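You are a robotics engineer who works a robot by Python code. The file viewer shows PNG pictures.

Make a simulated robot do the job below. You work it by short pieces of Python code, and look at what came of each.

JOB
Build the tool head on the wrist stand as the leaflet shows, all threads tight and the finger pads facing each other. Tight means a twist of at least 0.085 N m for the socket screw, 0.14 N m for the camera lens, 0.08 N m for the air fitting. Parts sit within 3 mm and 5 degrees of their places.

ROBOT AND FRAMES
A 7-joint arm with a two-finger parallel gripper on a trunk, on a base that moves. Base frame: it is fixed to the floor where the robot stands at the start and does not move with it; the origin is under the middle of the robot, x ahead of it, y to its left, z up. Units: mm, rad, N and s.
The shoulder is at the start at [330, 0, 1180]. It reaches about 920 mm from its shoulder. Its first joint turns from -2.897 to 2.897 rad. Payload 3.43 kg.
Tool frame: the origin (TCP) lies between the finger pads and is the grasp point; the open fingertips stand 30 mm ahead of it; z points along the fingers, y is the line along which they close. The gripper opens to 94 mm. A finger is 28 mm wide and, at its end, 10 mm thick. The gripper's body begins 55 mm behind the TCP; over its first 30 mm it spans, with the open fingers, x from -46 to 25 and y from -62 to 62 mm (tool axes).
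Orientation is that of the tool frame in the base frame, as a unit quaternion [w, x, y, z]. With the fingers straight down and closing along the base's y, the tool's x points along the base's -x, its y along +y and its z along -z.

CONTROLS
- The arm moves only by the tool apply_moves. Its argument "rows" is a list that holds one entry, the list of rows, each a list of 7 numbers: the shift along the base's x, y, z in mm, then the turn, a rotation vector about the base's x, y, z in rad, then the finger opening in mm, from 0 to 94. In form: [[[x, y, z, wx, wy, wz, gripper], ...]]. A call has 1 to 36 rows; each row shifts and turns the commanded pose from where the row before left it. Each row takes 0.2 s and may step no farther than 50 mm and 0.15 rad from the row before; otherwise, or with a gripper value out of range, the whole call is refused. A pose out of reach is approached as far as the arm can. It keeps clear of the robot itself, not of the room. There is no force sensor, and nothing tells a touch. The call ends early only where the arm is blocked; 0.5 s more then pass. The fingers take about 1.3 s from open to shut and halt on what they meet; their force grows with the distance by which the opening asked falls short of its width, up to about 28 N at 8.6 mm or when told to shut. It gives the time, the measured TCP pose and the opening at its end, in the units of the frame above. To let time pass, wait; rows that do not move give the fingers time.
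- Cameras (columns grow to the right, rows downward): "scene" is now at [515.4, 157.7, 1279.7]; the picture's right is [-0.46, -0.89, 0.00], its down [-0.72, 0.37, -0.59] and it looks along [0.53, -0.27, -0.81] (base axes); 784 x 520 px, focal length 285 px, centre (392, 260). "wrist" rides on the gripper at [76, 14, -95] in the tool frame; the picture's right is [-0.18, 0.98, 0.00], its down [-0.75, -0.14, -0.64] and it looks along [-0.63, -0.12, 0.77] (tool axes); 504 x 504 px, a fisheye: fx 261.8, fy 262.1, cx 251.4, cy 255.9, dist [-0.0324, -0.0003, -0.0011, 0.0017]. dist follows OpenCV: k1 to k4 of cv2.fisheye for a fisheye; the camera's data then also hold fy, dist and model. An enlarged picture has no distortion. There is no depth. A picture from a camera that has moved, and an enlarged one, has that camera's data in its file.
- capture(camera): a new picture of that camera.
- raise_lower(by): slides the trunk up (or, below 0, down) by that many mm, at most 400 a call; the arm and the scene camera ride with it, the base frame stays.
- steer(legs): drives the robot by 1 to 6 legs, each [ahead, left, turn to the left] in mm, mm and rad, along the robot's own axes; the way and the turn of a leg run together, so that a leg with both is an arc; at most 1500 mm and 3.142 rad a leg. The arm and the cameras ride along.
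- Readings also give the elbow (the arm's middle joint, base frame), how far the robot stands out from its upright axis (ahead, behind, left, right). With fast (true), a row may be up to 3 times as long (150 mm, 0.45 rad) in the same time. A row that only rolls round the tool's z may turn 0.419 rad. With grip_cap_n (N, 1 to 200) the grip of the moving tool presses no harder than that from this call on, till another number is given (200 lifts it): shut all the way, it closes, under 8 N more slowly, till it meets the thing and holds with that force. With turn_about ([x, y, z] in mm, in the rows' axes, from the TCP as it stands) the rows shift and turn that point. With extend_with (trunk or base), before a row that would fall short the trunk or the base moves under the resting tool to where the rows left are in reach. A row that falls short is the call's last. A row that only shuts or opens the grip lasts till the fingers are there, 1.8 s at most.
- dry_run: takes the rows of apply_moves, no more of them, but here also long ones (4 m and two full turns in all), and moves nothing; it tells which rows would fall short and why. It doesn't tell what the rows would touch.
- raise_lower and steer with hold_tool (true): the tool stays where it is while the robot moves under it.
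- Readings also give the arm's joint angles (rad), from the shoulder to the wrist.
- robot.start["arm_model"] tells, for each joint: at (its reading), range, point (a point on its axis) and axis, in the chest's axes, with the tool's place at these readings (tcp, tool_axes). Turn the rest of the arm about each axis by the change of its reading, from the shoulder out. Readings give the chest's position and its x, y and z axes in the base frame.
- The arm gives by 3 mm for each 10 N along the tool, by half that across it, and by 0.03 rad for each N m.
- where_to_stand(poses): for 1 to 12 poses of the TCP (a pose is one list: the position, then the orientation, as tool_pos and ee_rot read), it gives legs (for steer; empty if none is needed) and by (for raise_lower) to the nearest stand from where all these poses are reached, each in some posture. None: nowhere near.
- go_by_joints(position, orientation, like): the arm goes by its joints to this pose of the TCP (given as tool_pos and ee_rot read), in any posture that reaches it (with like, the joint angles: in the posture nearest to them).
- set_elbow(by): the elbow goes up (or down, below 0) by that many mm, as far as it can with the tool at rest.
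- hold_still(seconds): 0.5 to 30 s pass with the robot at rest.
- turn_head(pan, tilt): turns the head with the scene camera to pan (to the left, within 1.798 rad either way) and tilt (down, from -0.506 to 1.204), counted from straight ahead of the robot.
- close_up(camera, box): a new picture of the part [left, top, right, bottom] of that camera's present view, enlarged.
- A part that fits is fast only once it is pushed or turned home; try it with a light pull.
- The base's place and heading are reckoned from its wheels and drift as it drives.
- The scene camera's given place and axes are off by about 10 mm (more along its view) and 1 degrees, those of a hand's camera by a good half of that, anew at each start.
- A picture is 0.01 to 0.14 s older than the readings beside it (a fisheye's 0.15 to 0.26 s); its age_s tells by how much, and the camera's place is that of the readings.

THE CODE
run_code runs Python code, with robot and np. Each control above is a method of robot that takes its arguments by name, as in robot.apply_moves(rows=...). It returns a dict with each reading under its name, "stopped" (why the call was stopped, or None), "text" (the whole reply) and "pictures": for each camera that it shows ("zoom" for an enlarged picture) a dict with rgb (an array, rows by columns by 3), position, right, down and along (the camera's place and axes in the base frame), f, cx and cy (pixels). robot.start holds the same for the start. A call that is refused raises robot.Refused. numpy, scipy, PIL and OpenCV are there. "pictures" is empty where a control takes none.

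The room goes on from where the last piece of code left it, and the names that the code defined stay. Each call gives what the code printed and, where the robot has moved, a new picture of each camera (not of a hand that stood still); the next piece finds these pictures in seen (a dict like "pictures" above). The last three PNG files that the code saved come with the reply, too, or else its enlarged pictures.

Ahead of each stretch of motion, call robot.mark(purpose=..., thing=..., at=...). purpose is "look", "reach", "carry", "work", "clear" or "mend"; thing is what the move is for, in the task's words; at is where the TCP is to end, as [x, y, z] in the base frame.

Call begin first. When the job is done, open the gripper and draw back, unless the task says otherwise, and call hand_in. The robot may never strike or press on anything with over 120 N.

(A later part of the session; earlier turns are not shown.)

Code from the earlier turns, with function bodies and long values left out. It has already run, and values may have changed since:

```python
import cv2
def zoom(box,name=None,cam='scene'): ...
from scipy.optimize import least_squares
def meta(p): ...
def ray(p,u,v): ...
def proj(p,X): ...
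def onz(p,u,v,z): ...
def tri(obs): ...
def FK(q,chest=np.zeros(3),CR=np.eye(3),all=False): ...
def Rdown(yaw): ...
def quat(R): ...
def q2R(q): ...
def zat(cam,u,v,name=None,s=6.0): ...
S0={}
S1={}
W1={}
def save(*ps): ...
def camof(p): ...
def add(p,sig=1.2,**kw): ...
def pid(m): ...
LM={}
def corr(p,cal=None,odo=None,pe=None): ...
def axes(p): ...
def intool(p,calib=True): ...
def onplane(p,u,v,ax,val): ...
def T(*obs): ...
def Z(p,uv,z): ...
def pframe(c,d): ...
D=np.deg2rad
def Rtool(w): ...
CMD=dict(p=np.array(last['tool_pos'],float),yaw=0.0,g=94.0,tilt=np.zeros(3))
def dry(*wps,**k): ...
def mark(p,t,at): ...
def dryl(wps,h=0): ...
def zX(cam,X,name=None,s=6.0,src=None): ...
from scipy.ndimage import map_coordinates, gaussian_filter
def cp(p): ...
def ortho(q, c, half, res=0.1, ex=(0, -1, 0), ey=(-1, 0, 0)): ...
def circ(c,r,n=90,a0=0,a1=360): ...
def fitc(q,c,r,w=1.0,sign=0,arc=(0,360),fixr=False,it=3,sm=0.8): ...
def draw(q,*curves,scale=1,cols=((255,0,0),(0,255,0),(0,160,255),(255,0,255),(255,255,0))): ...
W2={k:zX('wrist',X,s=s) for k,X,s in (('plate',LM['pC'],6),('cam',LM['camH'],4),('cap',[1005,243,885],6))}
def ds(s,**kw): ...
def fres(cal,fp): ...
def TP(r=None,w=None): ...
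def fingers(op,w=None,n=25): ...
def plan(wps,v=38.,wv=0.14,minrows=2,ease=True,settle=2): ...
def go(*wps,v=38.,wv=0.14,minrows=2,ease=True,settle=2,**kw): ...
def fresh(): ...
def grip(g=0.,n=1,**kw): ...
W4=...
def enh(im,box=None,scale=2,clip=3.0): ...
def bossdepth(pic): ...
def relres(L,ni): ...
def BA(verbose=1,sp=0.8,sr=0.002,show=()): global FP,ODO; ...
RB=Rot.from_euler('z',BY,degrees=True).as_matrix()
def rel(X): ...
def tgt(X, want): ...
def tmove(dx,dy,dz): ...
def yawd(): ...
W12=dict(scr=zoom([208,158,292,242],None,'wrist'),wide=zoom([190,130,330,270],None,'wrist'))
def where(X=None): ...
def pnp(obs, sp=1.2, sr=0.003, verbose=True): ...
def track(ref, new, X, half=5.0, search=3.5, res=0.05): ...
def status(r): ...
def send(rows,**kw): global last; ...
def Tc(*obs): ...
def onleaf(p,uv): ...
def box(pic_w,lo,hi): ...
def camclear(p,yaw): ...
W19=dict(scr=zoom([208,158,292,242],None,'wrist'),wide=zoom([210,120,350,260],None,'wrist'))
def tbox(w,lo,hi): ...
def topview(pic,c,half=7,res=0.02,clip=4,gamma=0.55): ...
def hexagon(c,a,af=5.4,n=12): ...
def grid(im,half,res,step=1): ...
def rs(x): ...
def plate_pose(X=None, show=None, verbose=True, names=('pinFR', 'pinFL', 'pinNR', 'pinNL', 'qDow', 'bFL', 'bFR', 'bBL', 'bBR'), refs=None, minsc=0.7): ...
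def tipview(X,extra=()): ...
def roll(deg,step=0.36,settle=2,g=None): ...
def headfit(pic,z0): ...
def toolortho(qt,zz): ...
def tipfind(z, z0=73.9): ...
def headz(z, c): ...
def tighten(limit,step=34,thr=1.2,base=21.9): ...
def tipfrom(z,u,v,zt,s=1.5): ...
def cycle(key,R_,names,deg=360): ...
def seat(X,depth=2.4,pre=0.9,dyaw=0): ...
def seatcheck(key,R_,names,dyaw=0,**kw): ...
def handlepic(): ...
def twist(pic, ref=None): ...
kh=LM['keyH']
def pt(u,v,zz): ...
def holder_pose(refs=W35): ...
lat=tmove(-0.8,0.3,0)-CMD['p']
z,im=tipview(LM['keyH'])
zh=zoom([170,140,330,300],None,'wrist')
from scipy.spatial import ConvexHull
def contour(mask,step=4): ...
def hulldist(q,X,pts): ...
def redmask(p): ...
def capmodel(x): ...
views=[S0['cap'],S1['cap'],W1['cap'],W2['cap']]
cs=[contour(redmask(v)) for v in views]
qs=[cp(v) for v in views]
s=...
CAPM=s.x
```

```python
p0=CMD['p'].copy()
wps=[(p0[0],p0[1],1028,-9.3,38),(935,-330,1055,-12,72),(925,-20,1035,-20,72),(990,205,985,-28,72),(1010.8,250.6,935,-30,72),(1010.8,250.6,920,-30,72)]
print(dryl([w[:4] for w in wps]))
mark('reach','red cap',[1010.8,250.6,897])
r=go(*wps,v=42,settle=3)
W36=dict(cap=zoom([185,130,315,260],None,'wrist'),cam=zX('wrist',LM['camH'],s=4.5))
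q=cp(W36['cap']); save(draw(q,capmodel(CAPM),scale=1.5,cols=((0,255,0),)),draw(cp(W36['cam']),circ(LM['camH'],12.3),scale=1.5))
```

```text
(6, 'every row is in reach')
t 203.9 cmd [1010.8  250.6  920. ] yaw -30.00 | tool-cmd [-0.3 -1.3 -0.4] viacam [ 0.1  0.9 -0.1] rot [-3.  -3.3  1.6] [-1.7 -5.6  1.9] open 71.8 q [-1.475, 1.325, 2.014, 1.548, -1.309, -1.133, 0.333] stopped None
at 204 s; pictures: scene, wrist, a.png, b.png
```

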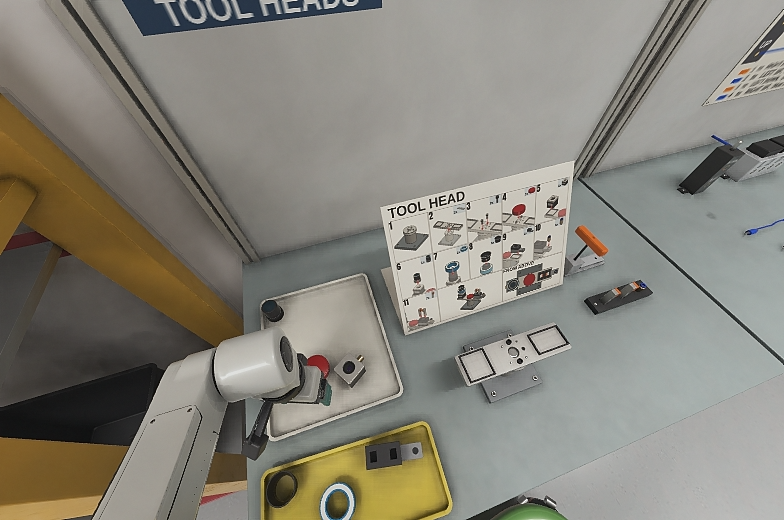

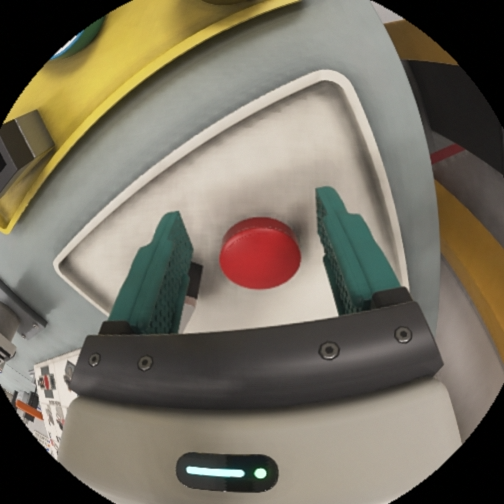

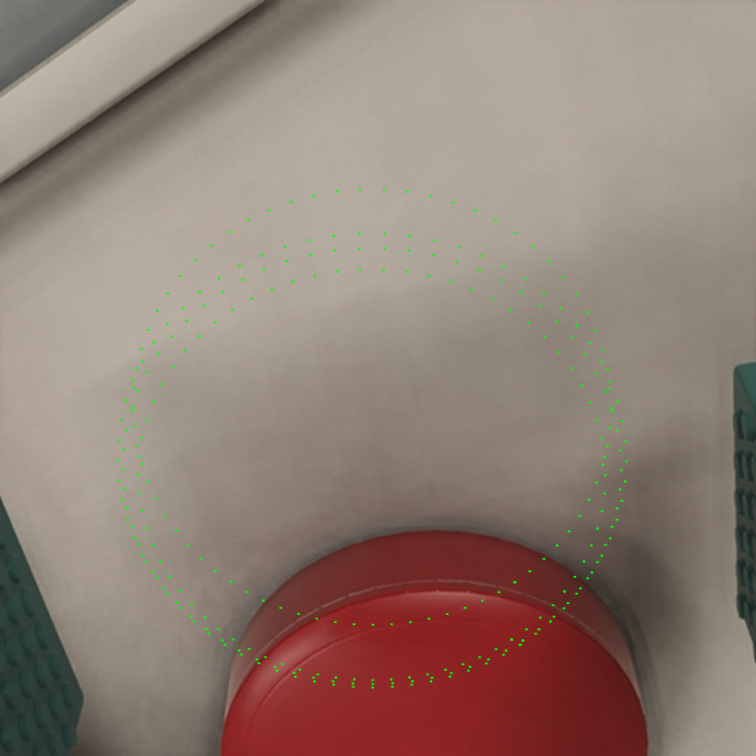

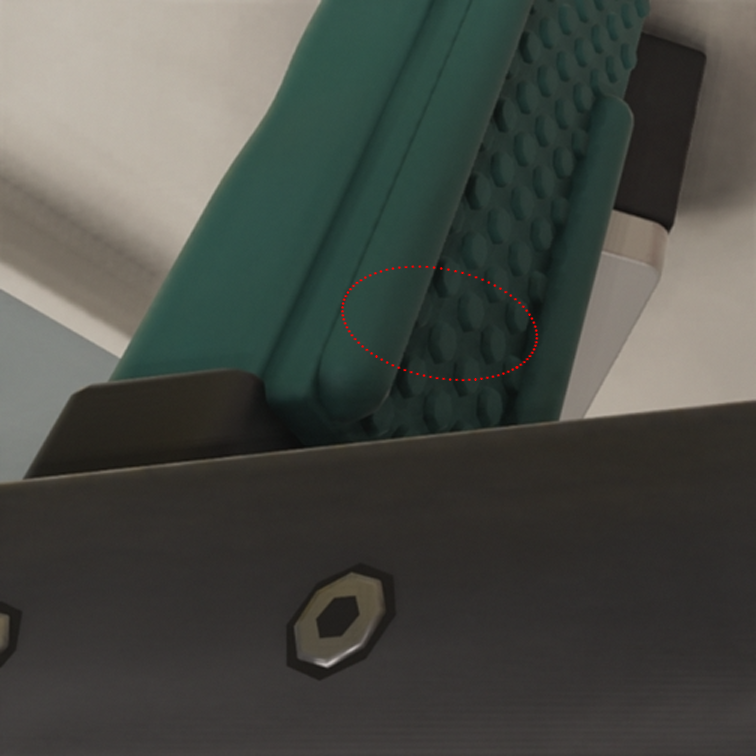

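```python
W36['cap']=zoom([205,198,315,308],None,'wrist'); S36=zat('scene',325,365); S36b=zat('scene',280,310)
q=cp(W36['cap']); c=contour(redmask(W36['cap']))
s=least_squares(lambda x:hulldist(q,capmodel([x[0],x[1],*CAPM[2:]]),c),[1055,240],loss='cauchy'); print(s.x,np.median(np.abs(s.fun)),s.x-CAPM[:2]); CAP2=np.r_[s.x,CAPM[2:]]
s=least_squares(lambda x:hulldist(q,capmodel([x[0],x[1],x[2],*CAPM[3:]]),c),[*s.x,865],loss='cauchy'); print(s.x,np.median(np.abs(s.fun)))
save(draw(q,capmodel(CAP2),scale=1.5,cols=((0,255,0),)),draw(cp(S36),capmodel(CAP2),circ(LM['camH'],12.3),cols=((0,255,0),)),draw(cp(S36b),circ(LM['lens'],14)))
```

```text
[1047.544  229.649] 0.9916317798712129 [ 36.714 -20.916]
[1048.275  229.196  863.727] 0.5432371705017829
at 204 s; pictures: a.png, b.png, c.png
```

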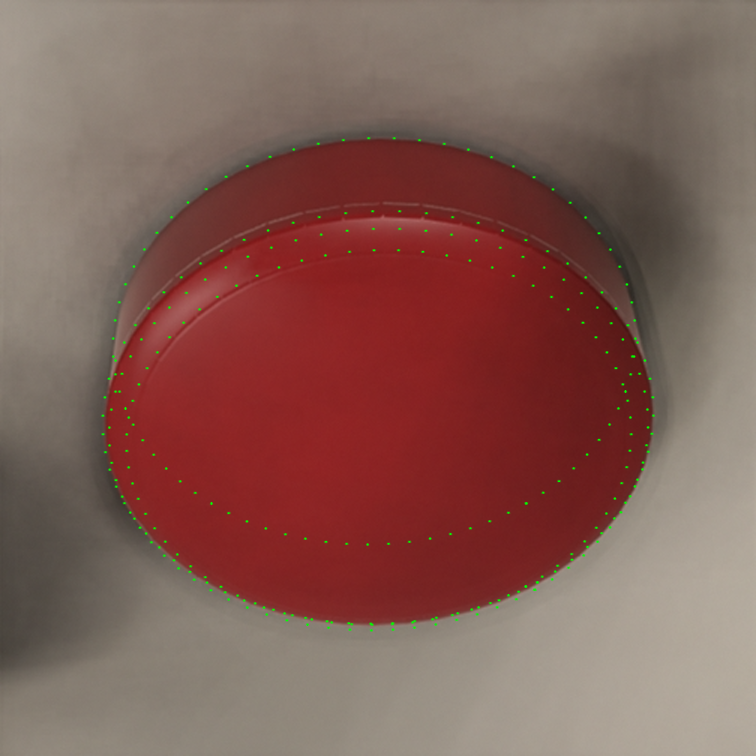

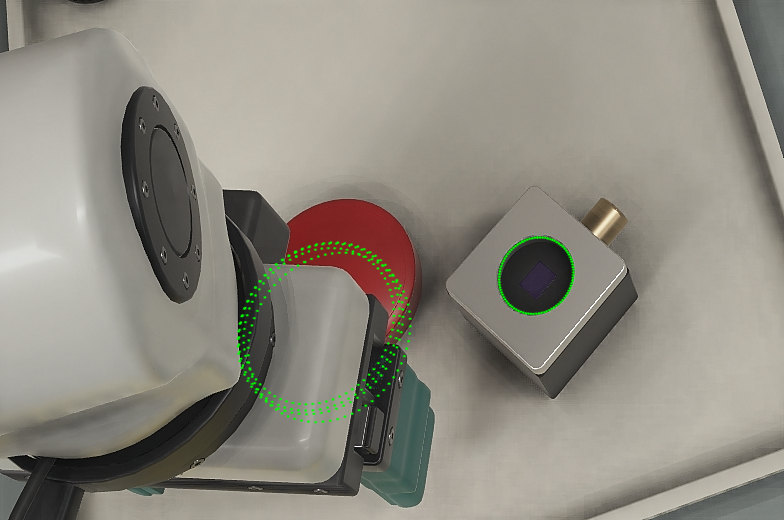

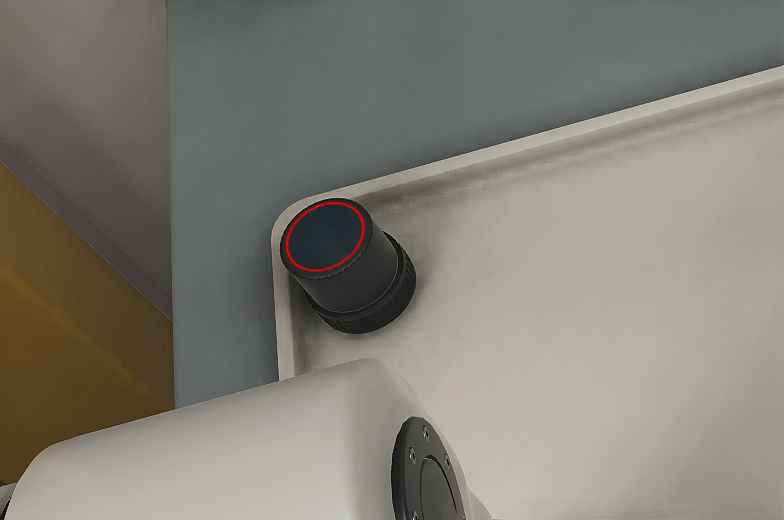

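```python
import inspect
fresh()
print(CAPM,CAP2)
w=seen['wrist']; s=seen['scene']
zw=zX('wrist',[1048,229,872],s=2.5); zs=zX('scene',[1048,229,872],s=6)
save(draw(cp(zw),capmodel(CAP2)),draw(cp(zs),capmodel(CAP2)),w['rgb'])
```

```text
[1010.83   250.565  865.073   28.032   15.037] [1047.544  229.649  865.073   28.032   15.037]
at 204 s; pictures: a.png, b.png, c.png
```

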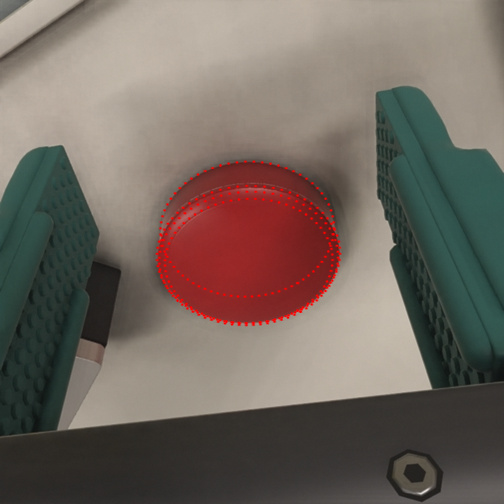

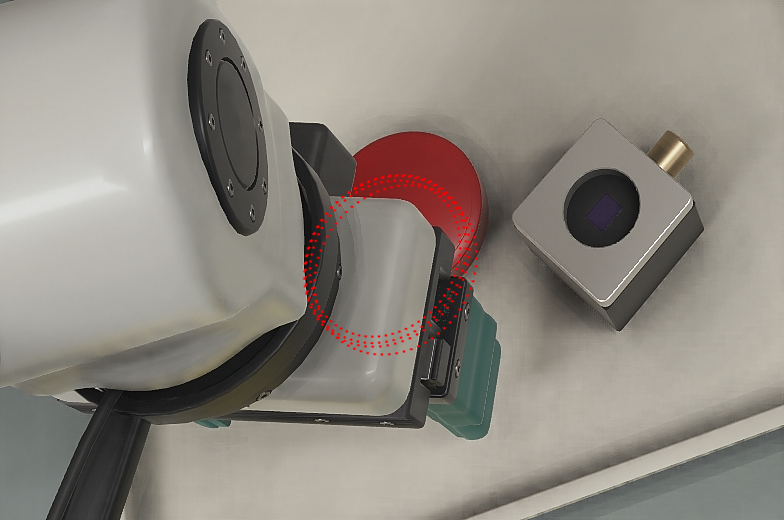

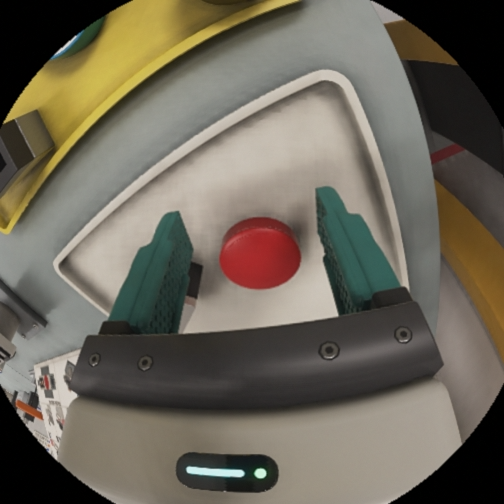

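```python
print(seen['wrist'].get('age_s'),seen['scene'].get('age_s'))
r=robot.hold_still(seconds=0.5); print(r['text'][:600])
fresh()
zw=zX('wrist',[1048,229,872],s=2.5); zs=zX('scene',[1048,229,872],s=6)
save(draw(cp(zw),capmodel(CAP2)),draw(cp(zs),capmodel(CAP2)),seen['scene']['rgb'])
```

```text
0.243 0.086
clock: 204.4
tool_pos: [1010.5, 249.2, 919.7]
ee_rot: [0.002, 0.258, 0.966, -0.001]
opening: 71.8
joint angles: [-1.475, 1.325, 2.014, 1.55, -1.309, -1.133, 0.333]
elbow: [725.9, 332.8, 1272.3]
trunk travel left (down, up): [-575.0, 35.0]
robot x, y, heading: [324.0, -15.4, -0.001]
stands out: [741.0, 450.0, 424.0, 294.0]
chest position: [657.5, -17.9, 1378.3]
chest axes: [[1.0, -0.0003, -0.0002], [0.0003, 1.0, -0.0001], [0.0002, 0.0001, 1.0]]
head pan, tilt: [-0.473, 0.937]
at 204 s; pictures: scene, wrist, a.png, b.png, c.png
```

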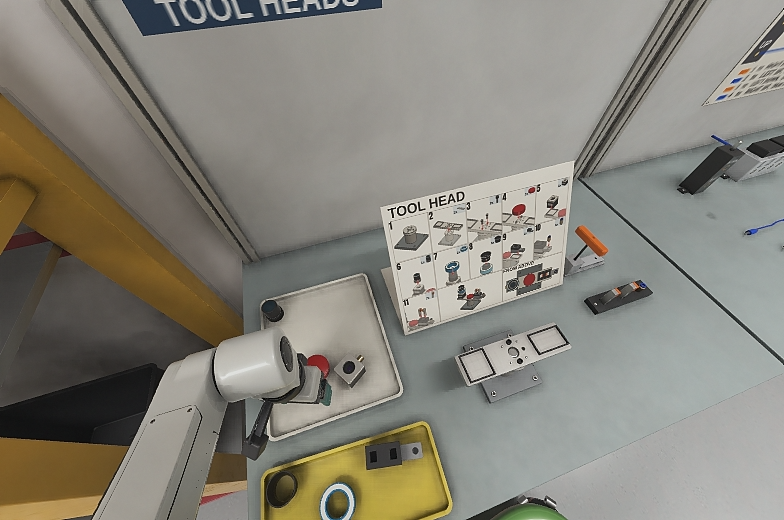

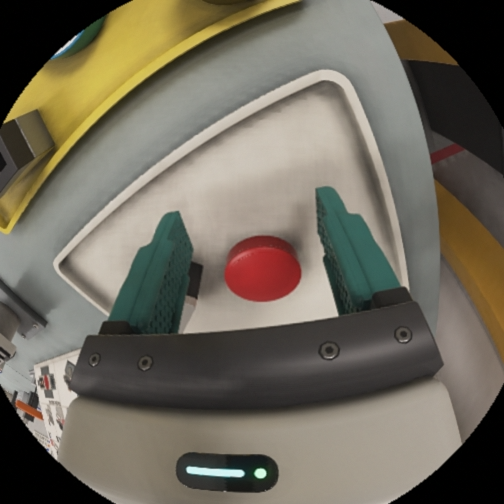

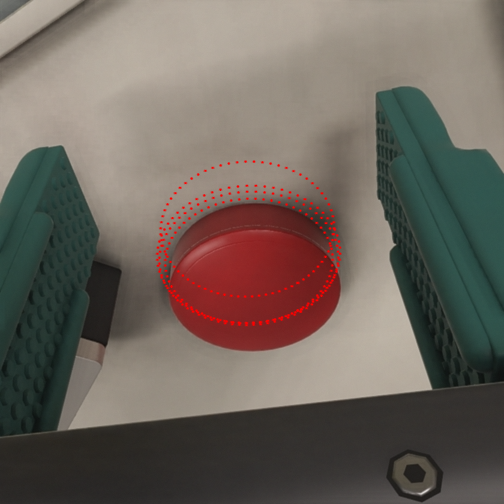

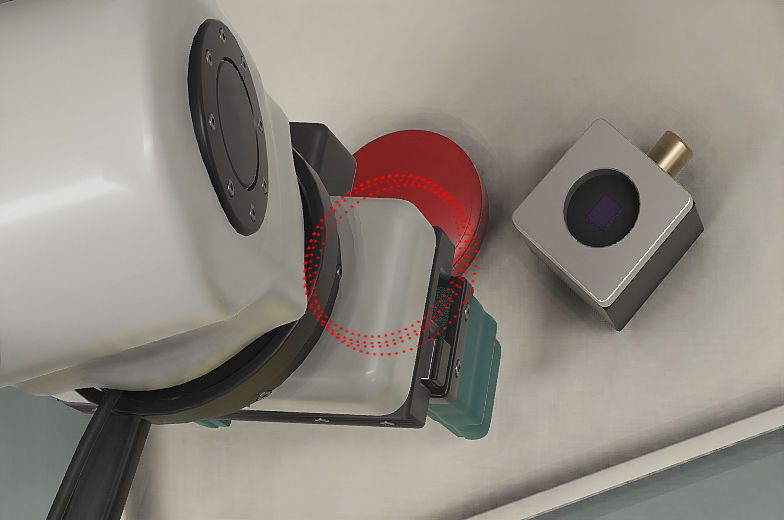

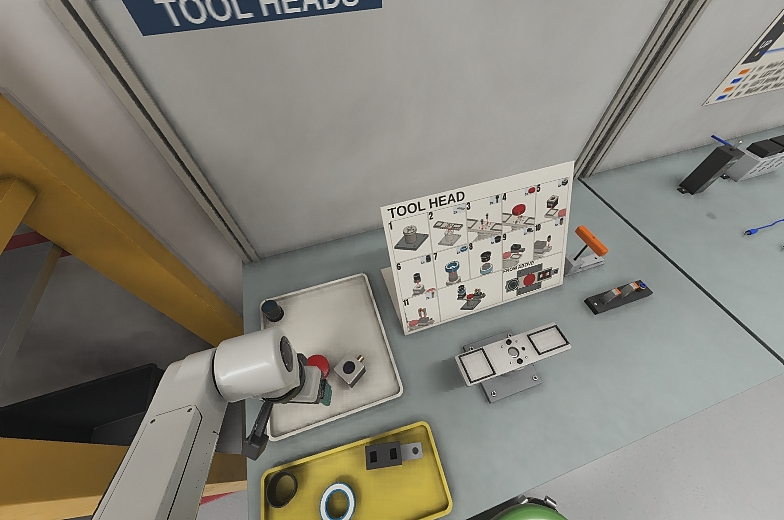

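```python
qw,qs=cp(zw),cp(zs)
cw=contour(redmask(zw)); cs_=contour(redmask(zs),2)
f=lambda x: hulldist(qw,capmodel([x[0],x[1],x[2],28.03,15.04]),cw)
s1=least_squares(f,[1062,220,865],loss='soft_l1'); print(s1.x,np.std(s1.fun))
f=lambda x: hulldist(qw,capmodel([x[0],x[1],865,28.03,15.04]),cw)
s2=least_squares(f,[1062,220],loss='soft_l1'); print(s2.x,np.std(s2.fun))
d=hulldist(qs,capmodel([*s2.x,865,28.03,15.04]),cs_); k=d>-6
f=lambda x: hulldist(qs,capmodel([x[0],x[1],865,28.03,15.04]),cs_[k])
s3=least_squares(f,s2.x,loss='cauchy'); print(s3.x,np.std(s3.fun),k.sum())
CAP3=np.array([*s2.x,865,28.03,15.04])
save(draw(qw,capmodel(CAP3)),draw(qs,capmodel(CAP3)))
print(LM['camH'],np.linalg.norm(LM['camH'][:2]-CAP3[:2]))
```

```text
[1061.347  221.034  863.428] 0.8344681014019969
[1060.264  221.766] 0.8489724408143068
[1060.831  220.366] 1.1950983254289498 126
[1020.074  156.995  905.497] 76.22649139719049
at 204 s; pictures: a.png, b.png
```

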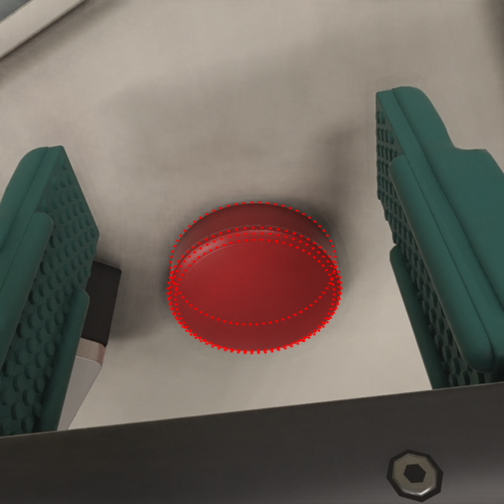

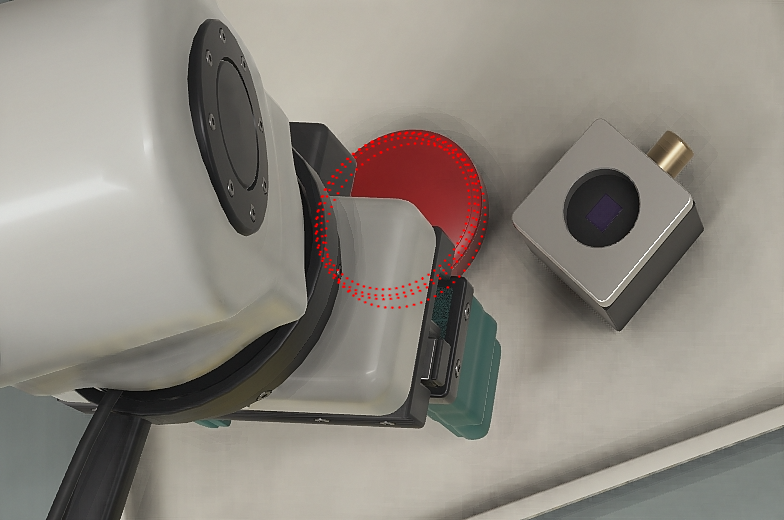

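```python
print(dryl([(1060.6,221.2,915,-99.3),(1060.6,221.2,897,-99.3)]))
mark('reach','red cap',[1060.6,221.2,897])
go((1052,227,920,-88,72),(1060.6,221.2,912,-99.3,72),(1060.6,221.2,897.5,-99.3,72),settle=3)
zw=zX('wrist',[1060.6,221.2,872],s=2.0); qw=cp(zw)
save(draw(qw,capmodel(CAP3),fingers(72)))
print(rel([1060.6,221.2,865]))
```

```text
(2, 'every row is in reach')
t 207.5 cmd [1060.6  221.2  897.5] yaw -99.30 | tool-cmd [-1.1  0.3  0.8] viacam [-1.1  0.1  1.9] rot [1.8 4.1 3.8] [-0.   5.5  3.8] open 71.8 q [-1.285, 1.319, 2.054, 1.403, -1.375, -1.068, 1.497] stopped None
[ 0.119  1.334 34.439]
at 208 s; pictures: scene, wrist, a.png
```

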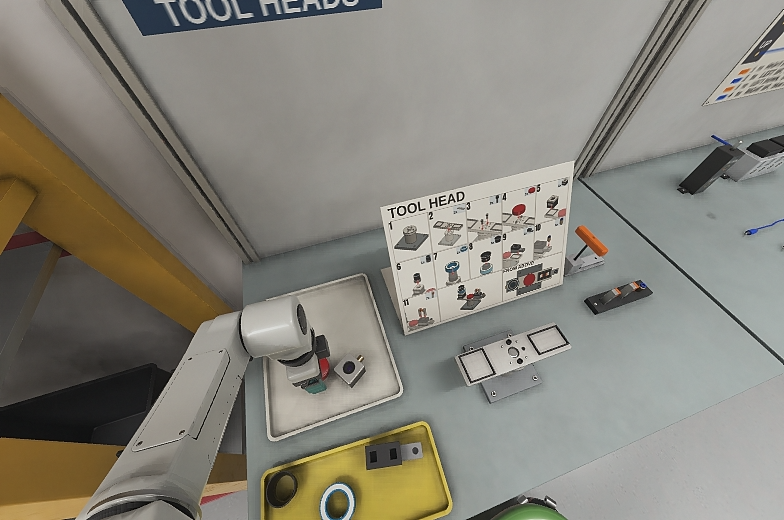

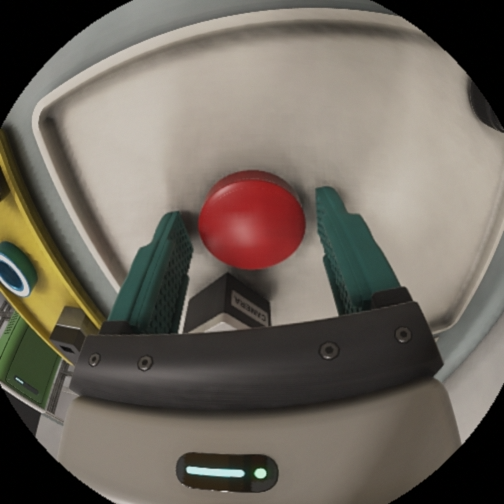

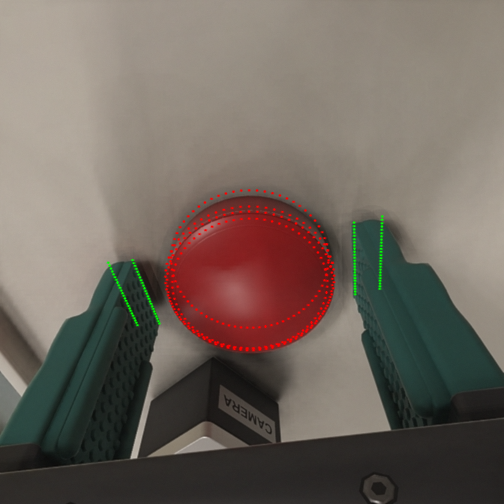

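```python
def capfit(z,x0=(0,0,33),r_=28.03,h=15.04,fixz=None):
    qt=intool(z); c=contour(redmask(z))
    def model(x):
        P=capmodel([x[0],x[1],0,r_,h]); P[:,2]=(x[2] if fixz is None else fixz)-P[:,2]; return P
    s=least_squares(lambda x: hulldist(qt,model(x),c),x0,loss='cauchy',f_scale=1.0)
    return s.x,float(np.median(np.abs(s.fun))),qt,model(s.x)
x,e,qt,M=capfit(zw); print(x,e)
p,R=TP(); print(p+R@x)
print(capfit(zw,fixz=34.4)[:2])
save(draw(qt,M,scale=2))
```

```text
[-1.126  0.768 34.144] 0.4104699569805348
[1059.847  220.061  865.299]
(array([-1.269,  0.741, 33.   ]), 0.3707889453486928)
at 208 s; pictures: a.png
```

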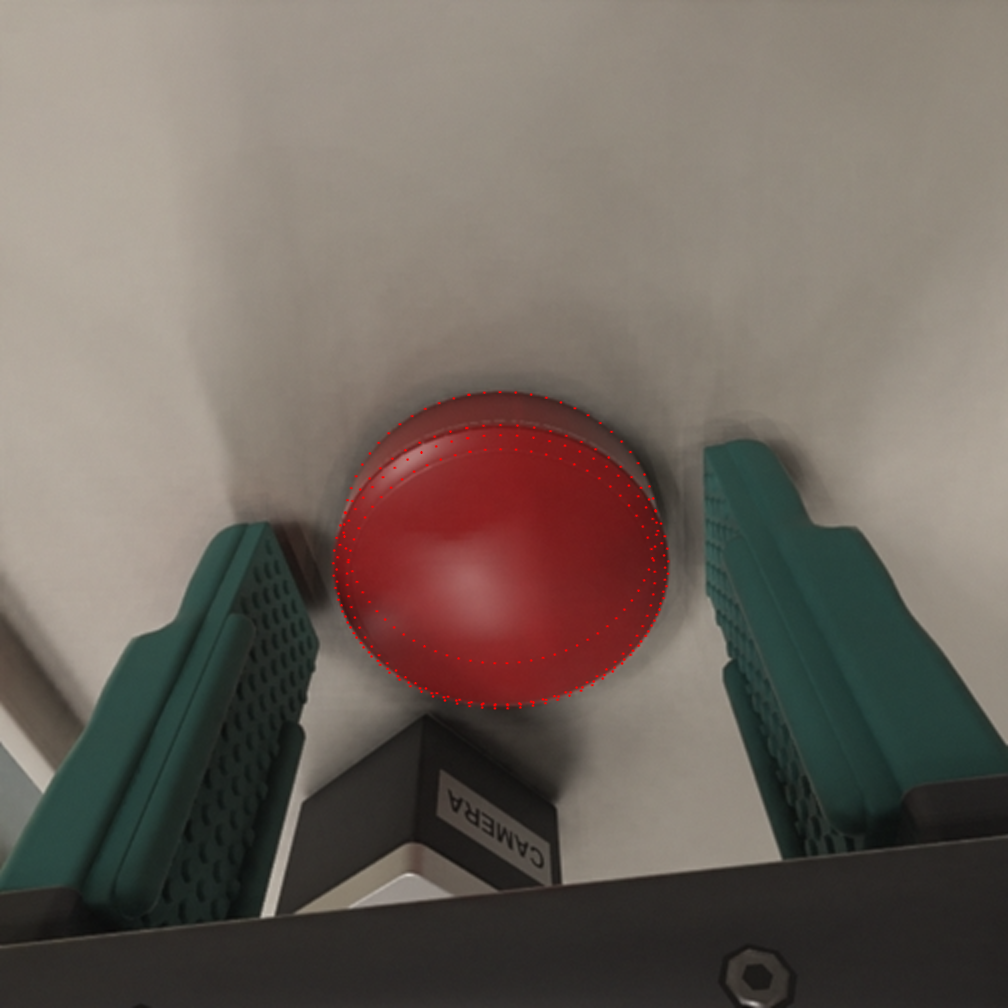

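```python
d=tmove(-1.0,0.5,1.3)-CMD['p']
send([[*map(float,d),0,0,0,64.],[0,0,0,0,0,0,0.],[0,0,0,0,0,0,0.],[0,0,0,0,0,0,0.]])
zw=zX('wrist',[1060.6,221.2,872],s=2.5)
x,e,qt,M=capfit(zw); print(x,e); p,R=TP(); print(p+R@x)
save(draw(qt,M,scale=2))
```

```text
t 208.8 cmd [1060.93  220.13  896.2 ] yaw -99.30 | tool-cmd [0.3 1.1 1. ] viacam [ 1.2  1.5 -0.1] rot [3.3 5.4 3.8] [-0.9  7.3  3.8] open 55.0 q [-1.279, 1.316, 2.053, 1.395, -1.375, -1.07, 1.499] stopped None
[-1.5   -0.237 33.324] 0.4597939542496192
[1061.37   220.139  862.738]
at 209 s; pictures: scene, wrist, a.png
```

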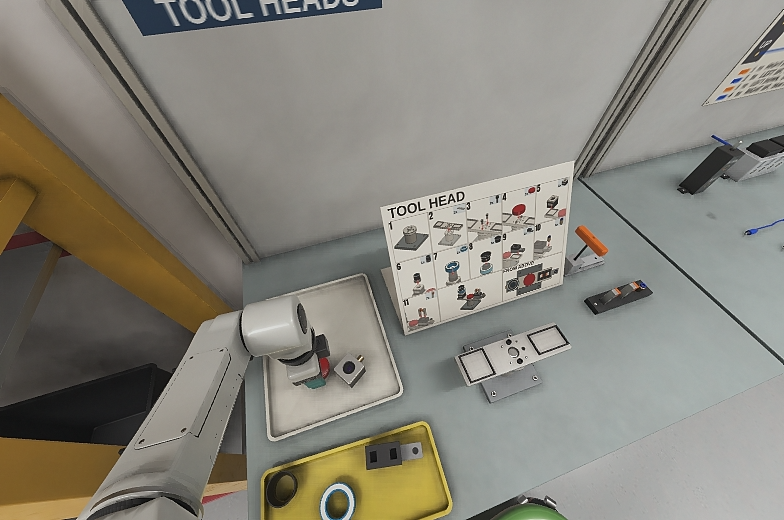

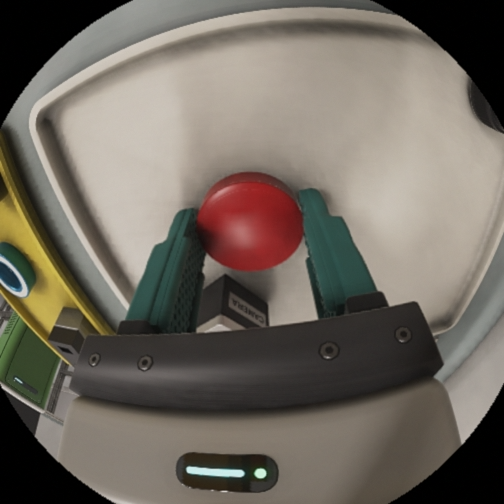

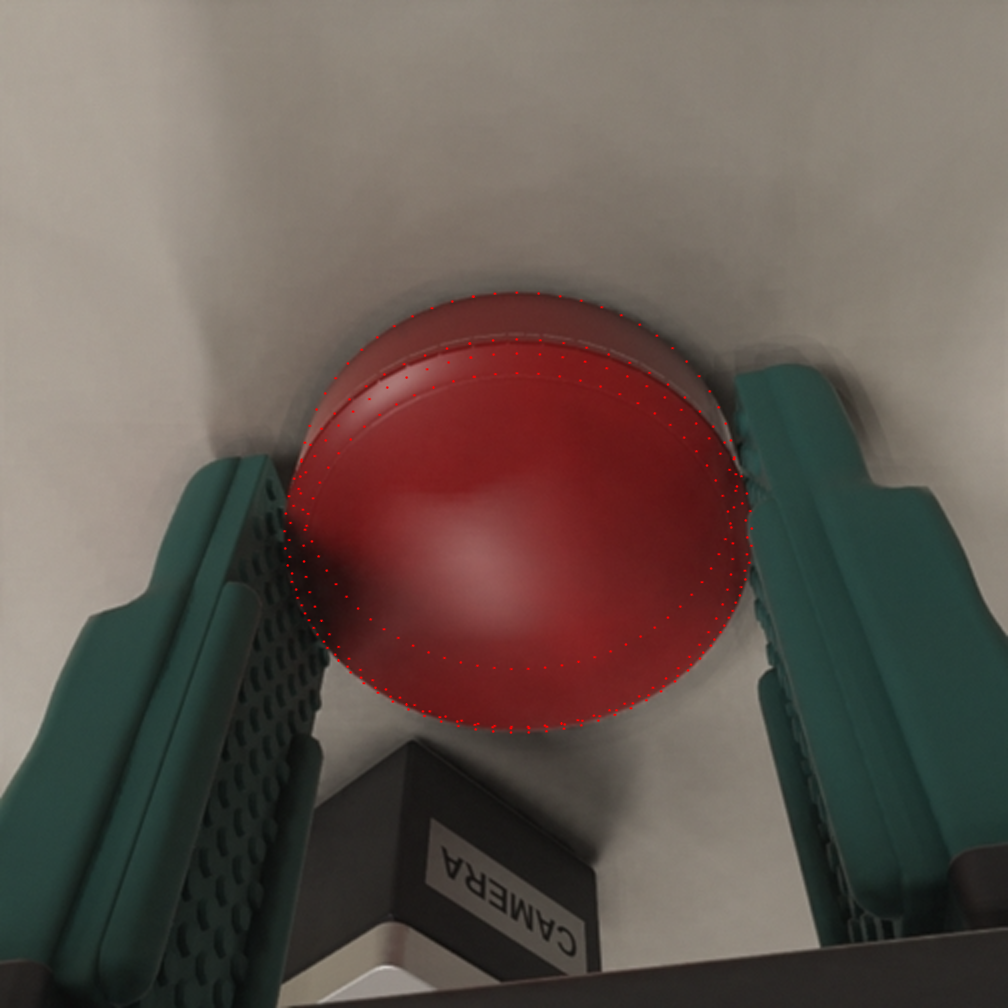

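```python
W20={'cam':zX('wrist',[1020,170,885],s=4),'wide':seen['wrist']}
S3={'cam':zX('scene',[1020,157,890],s=6),'grip':zX('scene',[853,144,890],s=6),'plate':zX('scene',[888,-131,947],s=5)}
CAPT=np.array([-1.3,-0.1,33.2])
AX=LM['qC'][:2]+[0.2,-0.2]
Rt=Rdown(D(-99.3)); T=np.r_[AX,958.]-Rt@CAPT-[0.4,0.3,0.3]; print(T)
mark('carry','red cap',[T[0],T[1],980])
go((1058,217,945,-99.3,0),(1020,150,1005,-99.3,0),(905,-95,1015,-99.3,0),(T[0],T[1],1003,-99.3,0),(*T,-99.3,0),settle=4)
zw=zX('wrist',[*AX,960],s=2.5)
x,e,qt,M=capfit(zw); print(x,e)
print(W19.keys())
save(draw(qt,M,scale=2),zX('scene',[*AX,950],s=6))
```

```text
[ 888.196 -130.673  990.9  ]
t 212.7 cmd [ 888.2  -130.67  990.9 ] yaw -99.30 | tool-cmd [-0.3  1.6  0.9] viacam [1.  2.3 0.1] rot [3.3 5.4 3.8] [-0.4  5.8  3.1] open 55.0 q [-0.808, 1.157, 1.96, 2.265, -1.016, -1.562, 0.185] stopped None
[-1.277 -0.149 33.28 ] 0.5148431657263757
dict_keys(['scr', 'wide'])
at 213 s; pictures: scene, wrist, a.png, b.png
```

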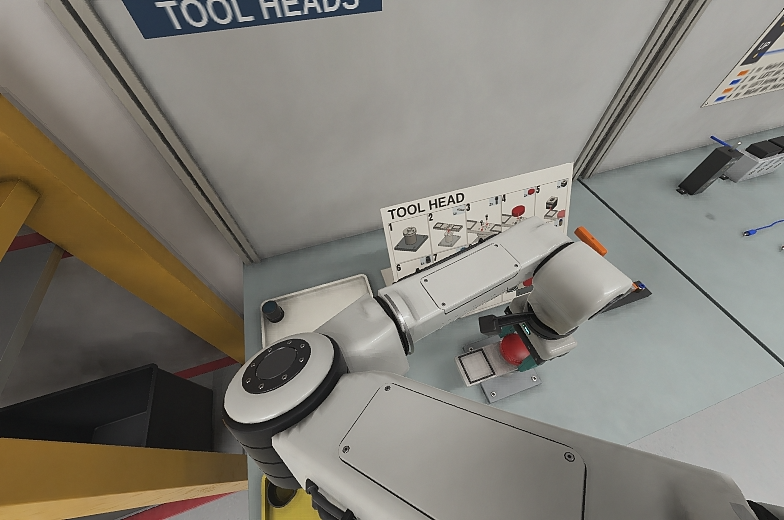

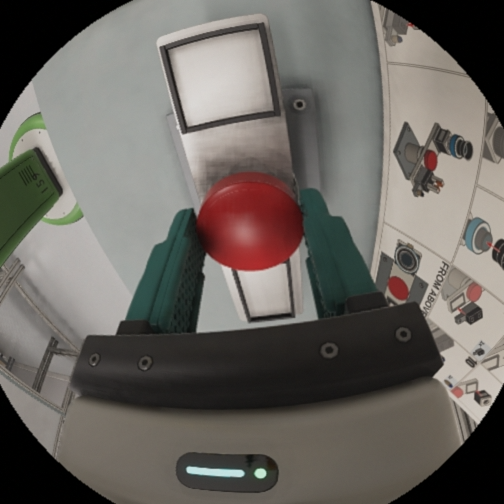

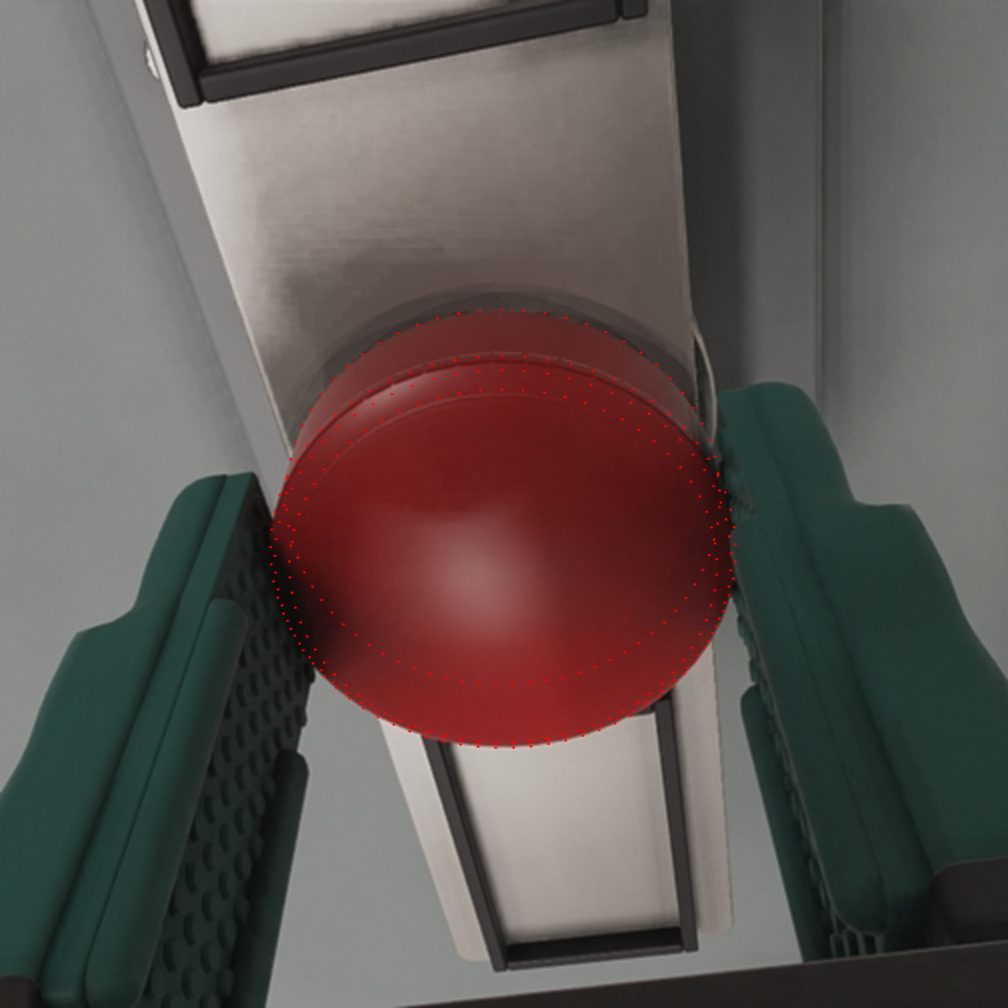

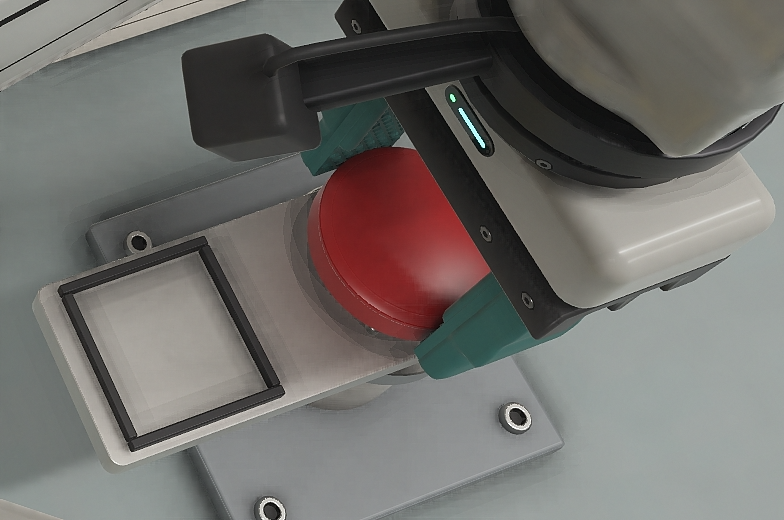

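```python
ex,ey=RB[:,0],RB[:,1]
PC=np.r_[LM['qC'][:2],947.2]
B=lambda a,b,z=0: PC+ex*a+ey*b+np.array([0,0,z])
W21={'sq':zX('wrist',B(0,78,3),s=3.2),'lg':zX('wrist',B(0,-85,3),s=5),'cap':zw,'wide':seen['wrist']}
S4={'sq':zX('scene',B(0,50,3),s=6)}
def bview(pic,c,half,res=0.1,gamma=0.7):
    im=ortho(cp(pic),c,half,res,ex=ex,ey=-ey).astype(float)/255
    return (np.clip(im,0,1)**gamma*255).astype(np.uint8)
print(W19['wide']['f'],W19['wide']['position'],W19['scr']['f'])
save(W21['sq']['rgb'],W19['wide']['rgb'],S3['plate'])
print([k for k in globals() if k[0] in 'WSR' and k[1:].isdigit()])
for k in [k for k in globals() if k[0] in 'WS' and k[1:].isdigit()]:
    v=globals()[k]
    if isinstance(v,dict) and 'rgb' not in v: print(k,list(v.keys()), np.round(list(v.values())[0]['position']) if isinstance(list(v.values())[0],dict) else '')
```

```text
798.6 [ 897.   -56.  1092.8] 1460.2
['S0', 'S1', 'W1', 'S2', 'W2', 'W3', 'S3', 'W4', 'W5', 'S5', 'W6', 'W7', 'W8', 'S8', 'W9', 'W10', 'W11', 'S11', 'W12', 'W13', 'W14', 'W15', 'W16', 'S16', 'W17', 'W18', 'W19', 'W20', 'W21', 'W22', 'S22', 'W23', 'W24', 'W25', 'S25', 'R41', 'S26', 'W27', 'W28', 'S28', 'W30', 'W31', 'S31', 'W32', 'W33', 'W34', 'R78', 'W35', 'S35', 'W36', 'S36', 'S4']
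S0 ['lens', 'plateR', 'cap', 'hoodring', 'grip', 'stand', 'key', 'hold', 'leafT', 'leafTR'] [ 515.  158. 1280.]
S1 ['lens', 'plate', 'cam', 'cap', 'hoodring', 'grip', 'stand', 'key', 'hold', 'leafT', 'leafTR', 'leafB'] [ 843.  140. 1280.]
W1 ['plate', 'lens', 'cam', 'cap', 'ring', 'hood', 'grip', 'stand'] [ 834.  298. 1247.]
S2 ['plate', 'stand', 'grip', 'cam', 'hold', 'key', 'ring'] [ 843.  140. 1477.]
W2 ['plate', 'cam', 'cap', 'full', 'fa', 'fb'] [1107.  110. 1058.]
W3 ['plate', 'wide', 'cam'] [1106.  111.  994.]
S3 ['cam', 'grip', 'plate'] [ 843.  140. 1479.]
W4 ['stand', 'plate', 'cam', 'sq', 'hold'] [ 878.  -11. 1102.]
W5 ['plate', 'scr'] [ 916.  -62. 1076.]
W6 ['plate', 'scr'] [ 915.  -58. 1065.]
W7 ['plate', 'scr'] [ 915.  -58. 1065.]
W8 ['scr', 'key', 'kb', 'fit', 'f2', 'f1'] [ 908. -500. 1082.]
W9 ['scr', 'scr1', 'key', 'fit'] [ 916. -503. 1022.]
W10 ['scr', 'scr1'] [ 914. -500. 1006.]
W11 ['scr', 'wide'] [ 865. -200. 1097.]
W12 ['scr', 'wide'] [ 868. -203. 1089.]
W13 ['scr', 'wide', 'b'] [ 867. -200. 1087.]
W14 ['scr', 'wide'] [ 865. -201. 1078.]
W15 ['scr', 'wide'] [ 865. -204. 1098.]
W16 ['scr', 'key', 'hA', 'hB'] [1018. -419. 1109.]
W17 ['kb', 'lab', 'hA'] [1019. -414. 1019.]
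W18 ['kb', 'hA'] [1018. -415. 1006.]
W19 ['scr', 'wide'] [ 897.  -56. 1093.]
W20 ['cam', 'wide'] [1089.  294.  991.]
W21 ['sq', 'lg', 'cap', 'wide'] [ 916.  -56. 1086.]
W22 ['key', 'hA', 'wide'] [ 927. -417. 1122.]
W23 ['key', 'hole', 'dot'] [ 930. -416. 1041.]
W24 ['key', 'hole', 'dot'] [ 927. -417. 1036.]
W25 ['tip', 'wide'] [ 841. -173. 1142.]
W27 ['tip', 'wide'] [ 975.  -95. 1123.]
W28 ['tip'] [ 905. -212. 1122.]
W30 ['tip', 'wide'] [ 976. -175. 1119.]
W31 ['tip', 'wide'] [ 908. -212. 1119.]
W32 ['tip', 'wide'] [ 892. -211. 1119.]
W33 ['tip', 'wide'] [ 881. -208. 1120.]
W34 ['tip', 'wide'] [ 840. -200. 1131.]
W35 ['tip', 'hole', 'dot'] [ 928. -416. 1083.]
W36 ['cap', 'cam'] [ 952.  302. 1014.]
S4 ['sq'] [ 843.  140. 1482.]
at 213 s; pictures: a.png, b.png, c.png
```

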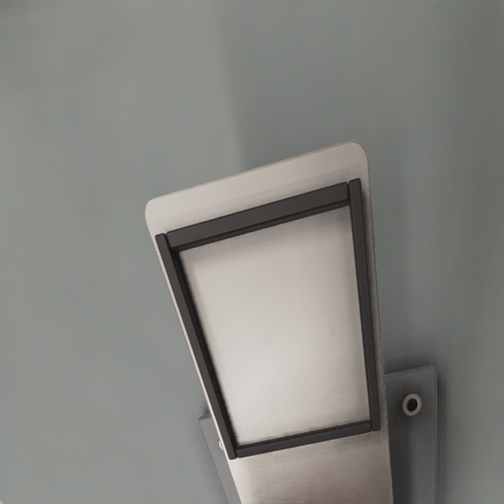

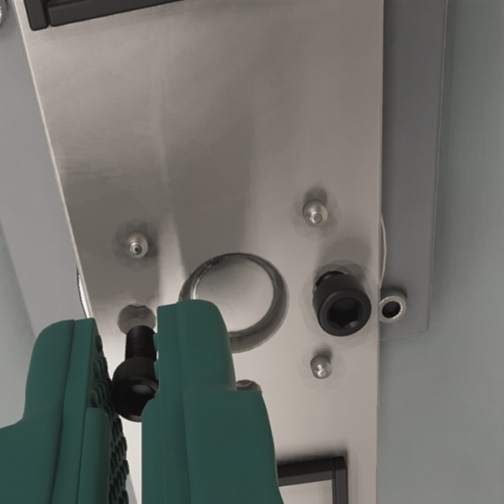

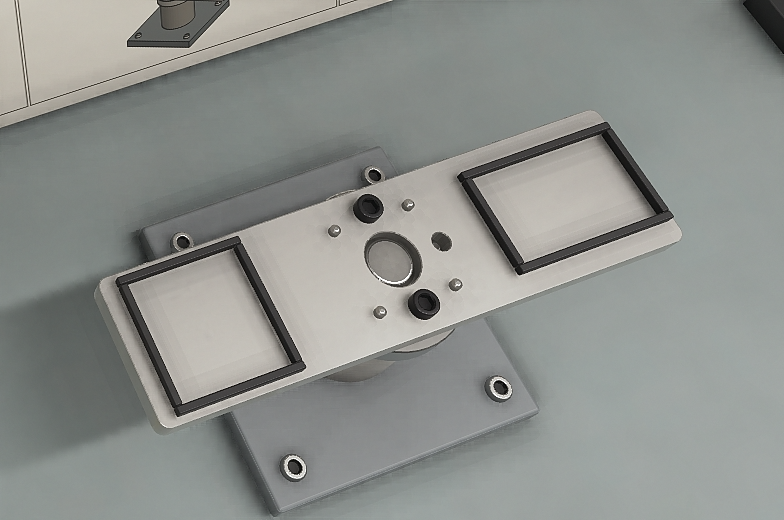

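```python
def bgrid(pic,a,b,z,half,res=0.1,gamma=0.7,step=10):
    im=bview(pic,B(a,b,z),half,res,gamma).copy(); n=im.shape[0]
    for t in np.arange(np.ceil((a-half)/step)*step,a+half,step):
        x=int(round((t-a)/res+n/2)); im[::6,min(x,n-1)]=(0,255,255); cv2.putText(im,'%g'%t,(x+2,12),0,0.4,(255,255,0),1)
    for t in np.arange(np.ceil((b-half)/step)*step,b+half,step):
        y=int(round(-(t-b)/res+n/2)); im[min(y,n-1),::6]=(0,255,255); cv2.putText(im,'%g'%t,(2,y-2),0,0.4,(255,255,0),1)
    return im
save(np.hstack([bgrid(W21['sq'],0,78,5,36),bgrid(S3['plate'],0,78,5,36)]),np.hstack([bgrid(W21['lg'],0,-73,5,40),bgrid(S3['plate'],0,-73,5,40)]),np.hstack([bgrid(W4['sq'],0,78,5,36),bgrid(W12['wide'],0,-60,5,36)]))
```

```text
at 213 s; pictures: a.png, b.png, c.png
```

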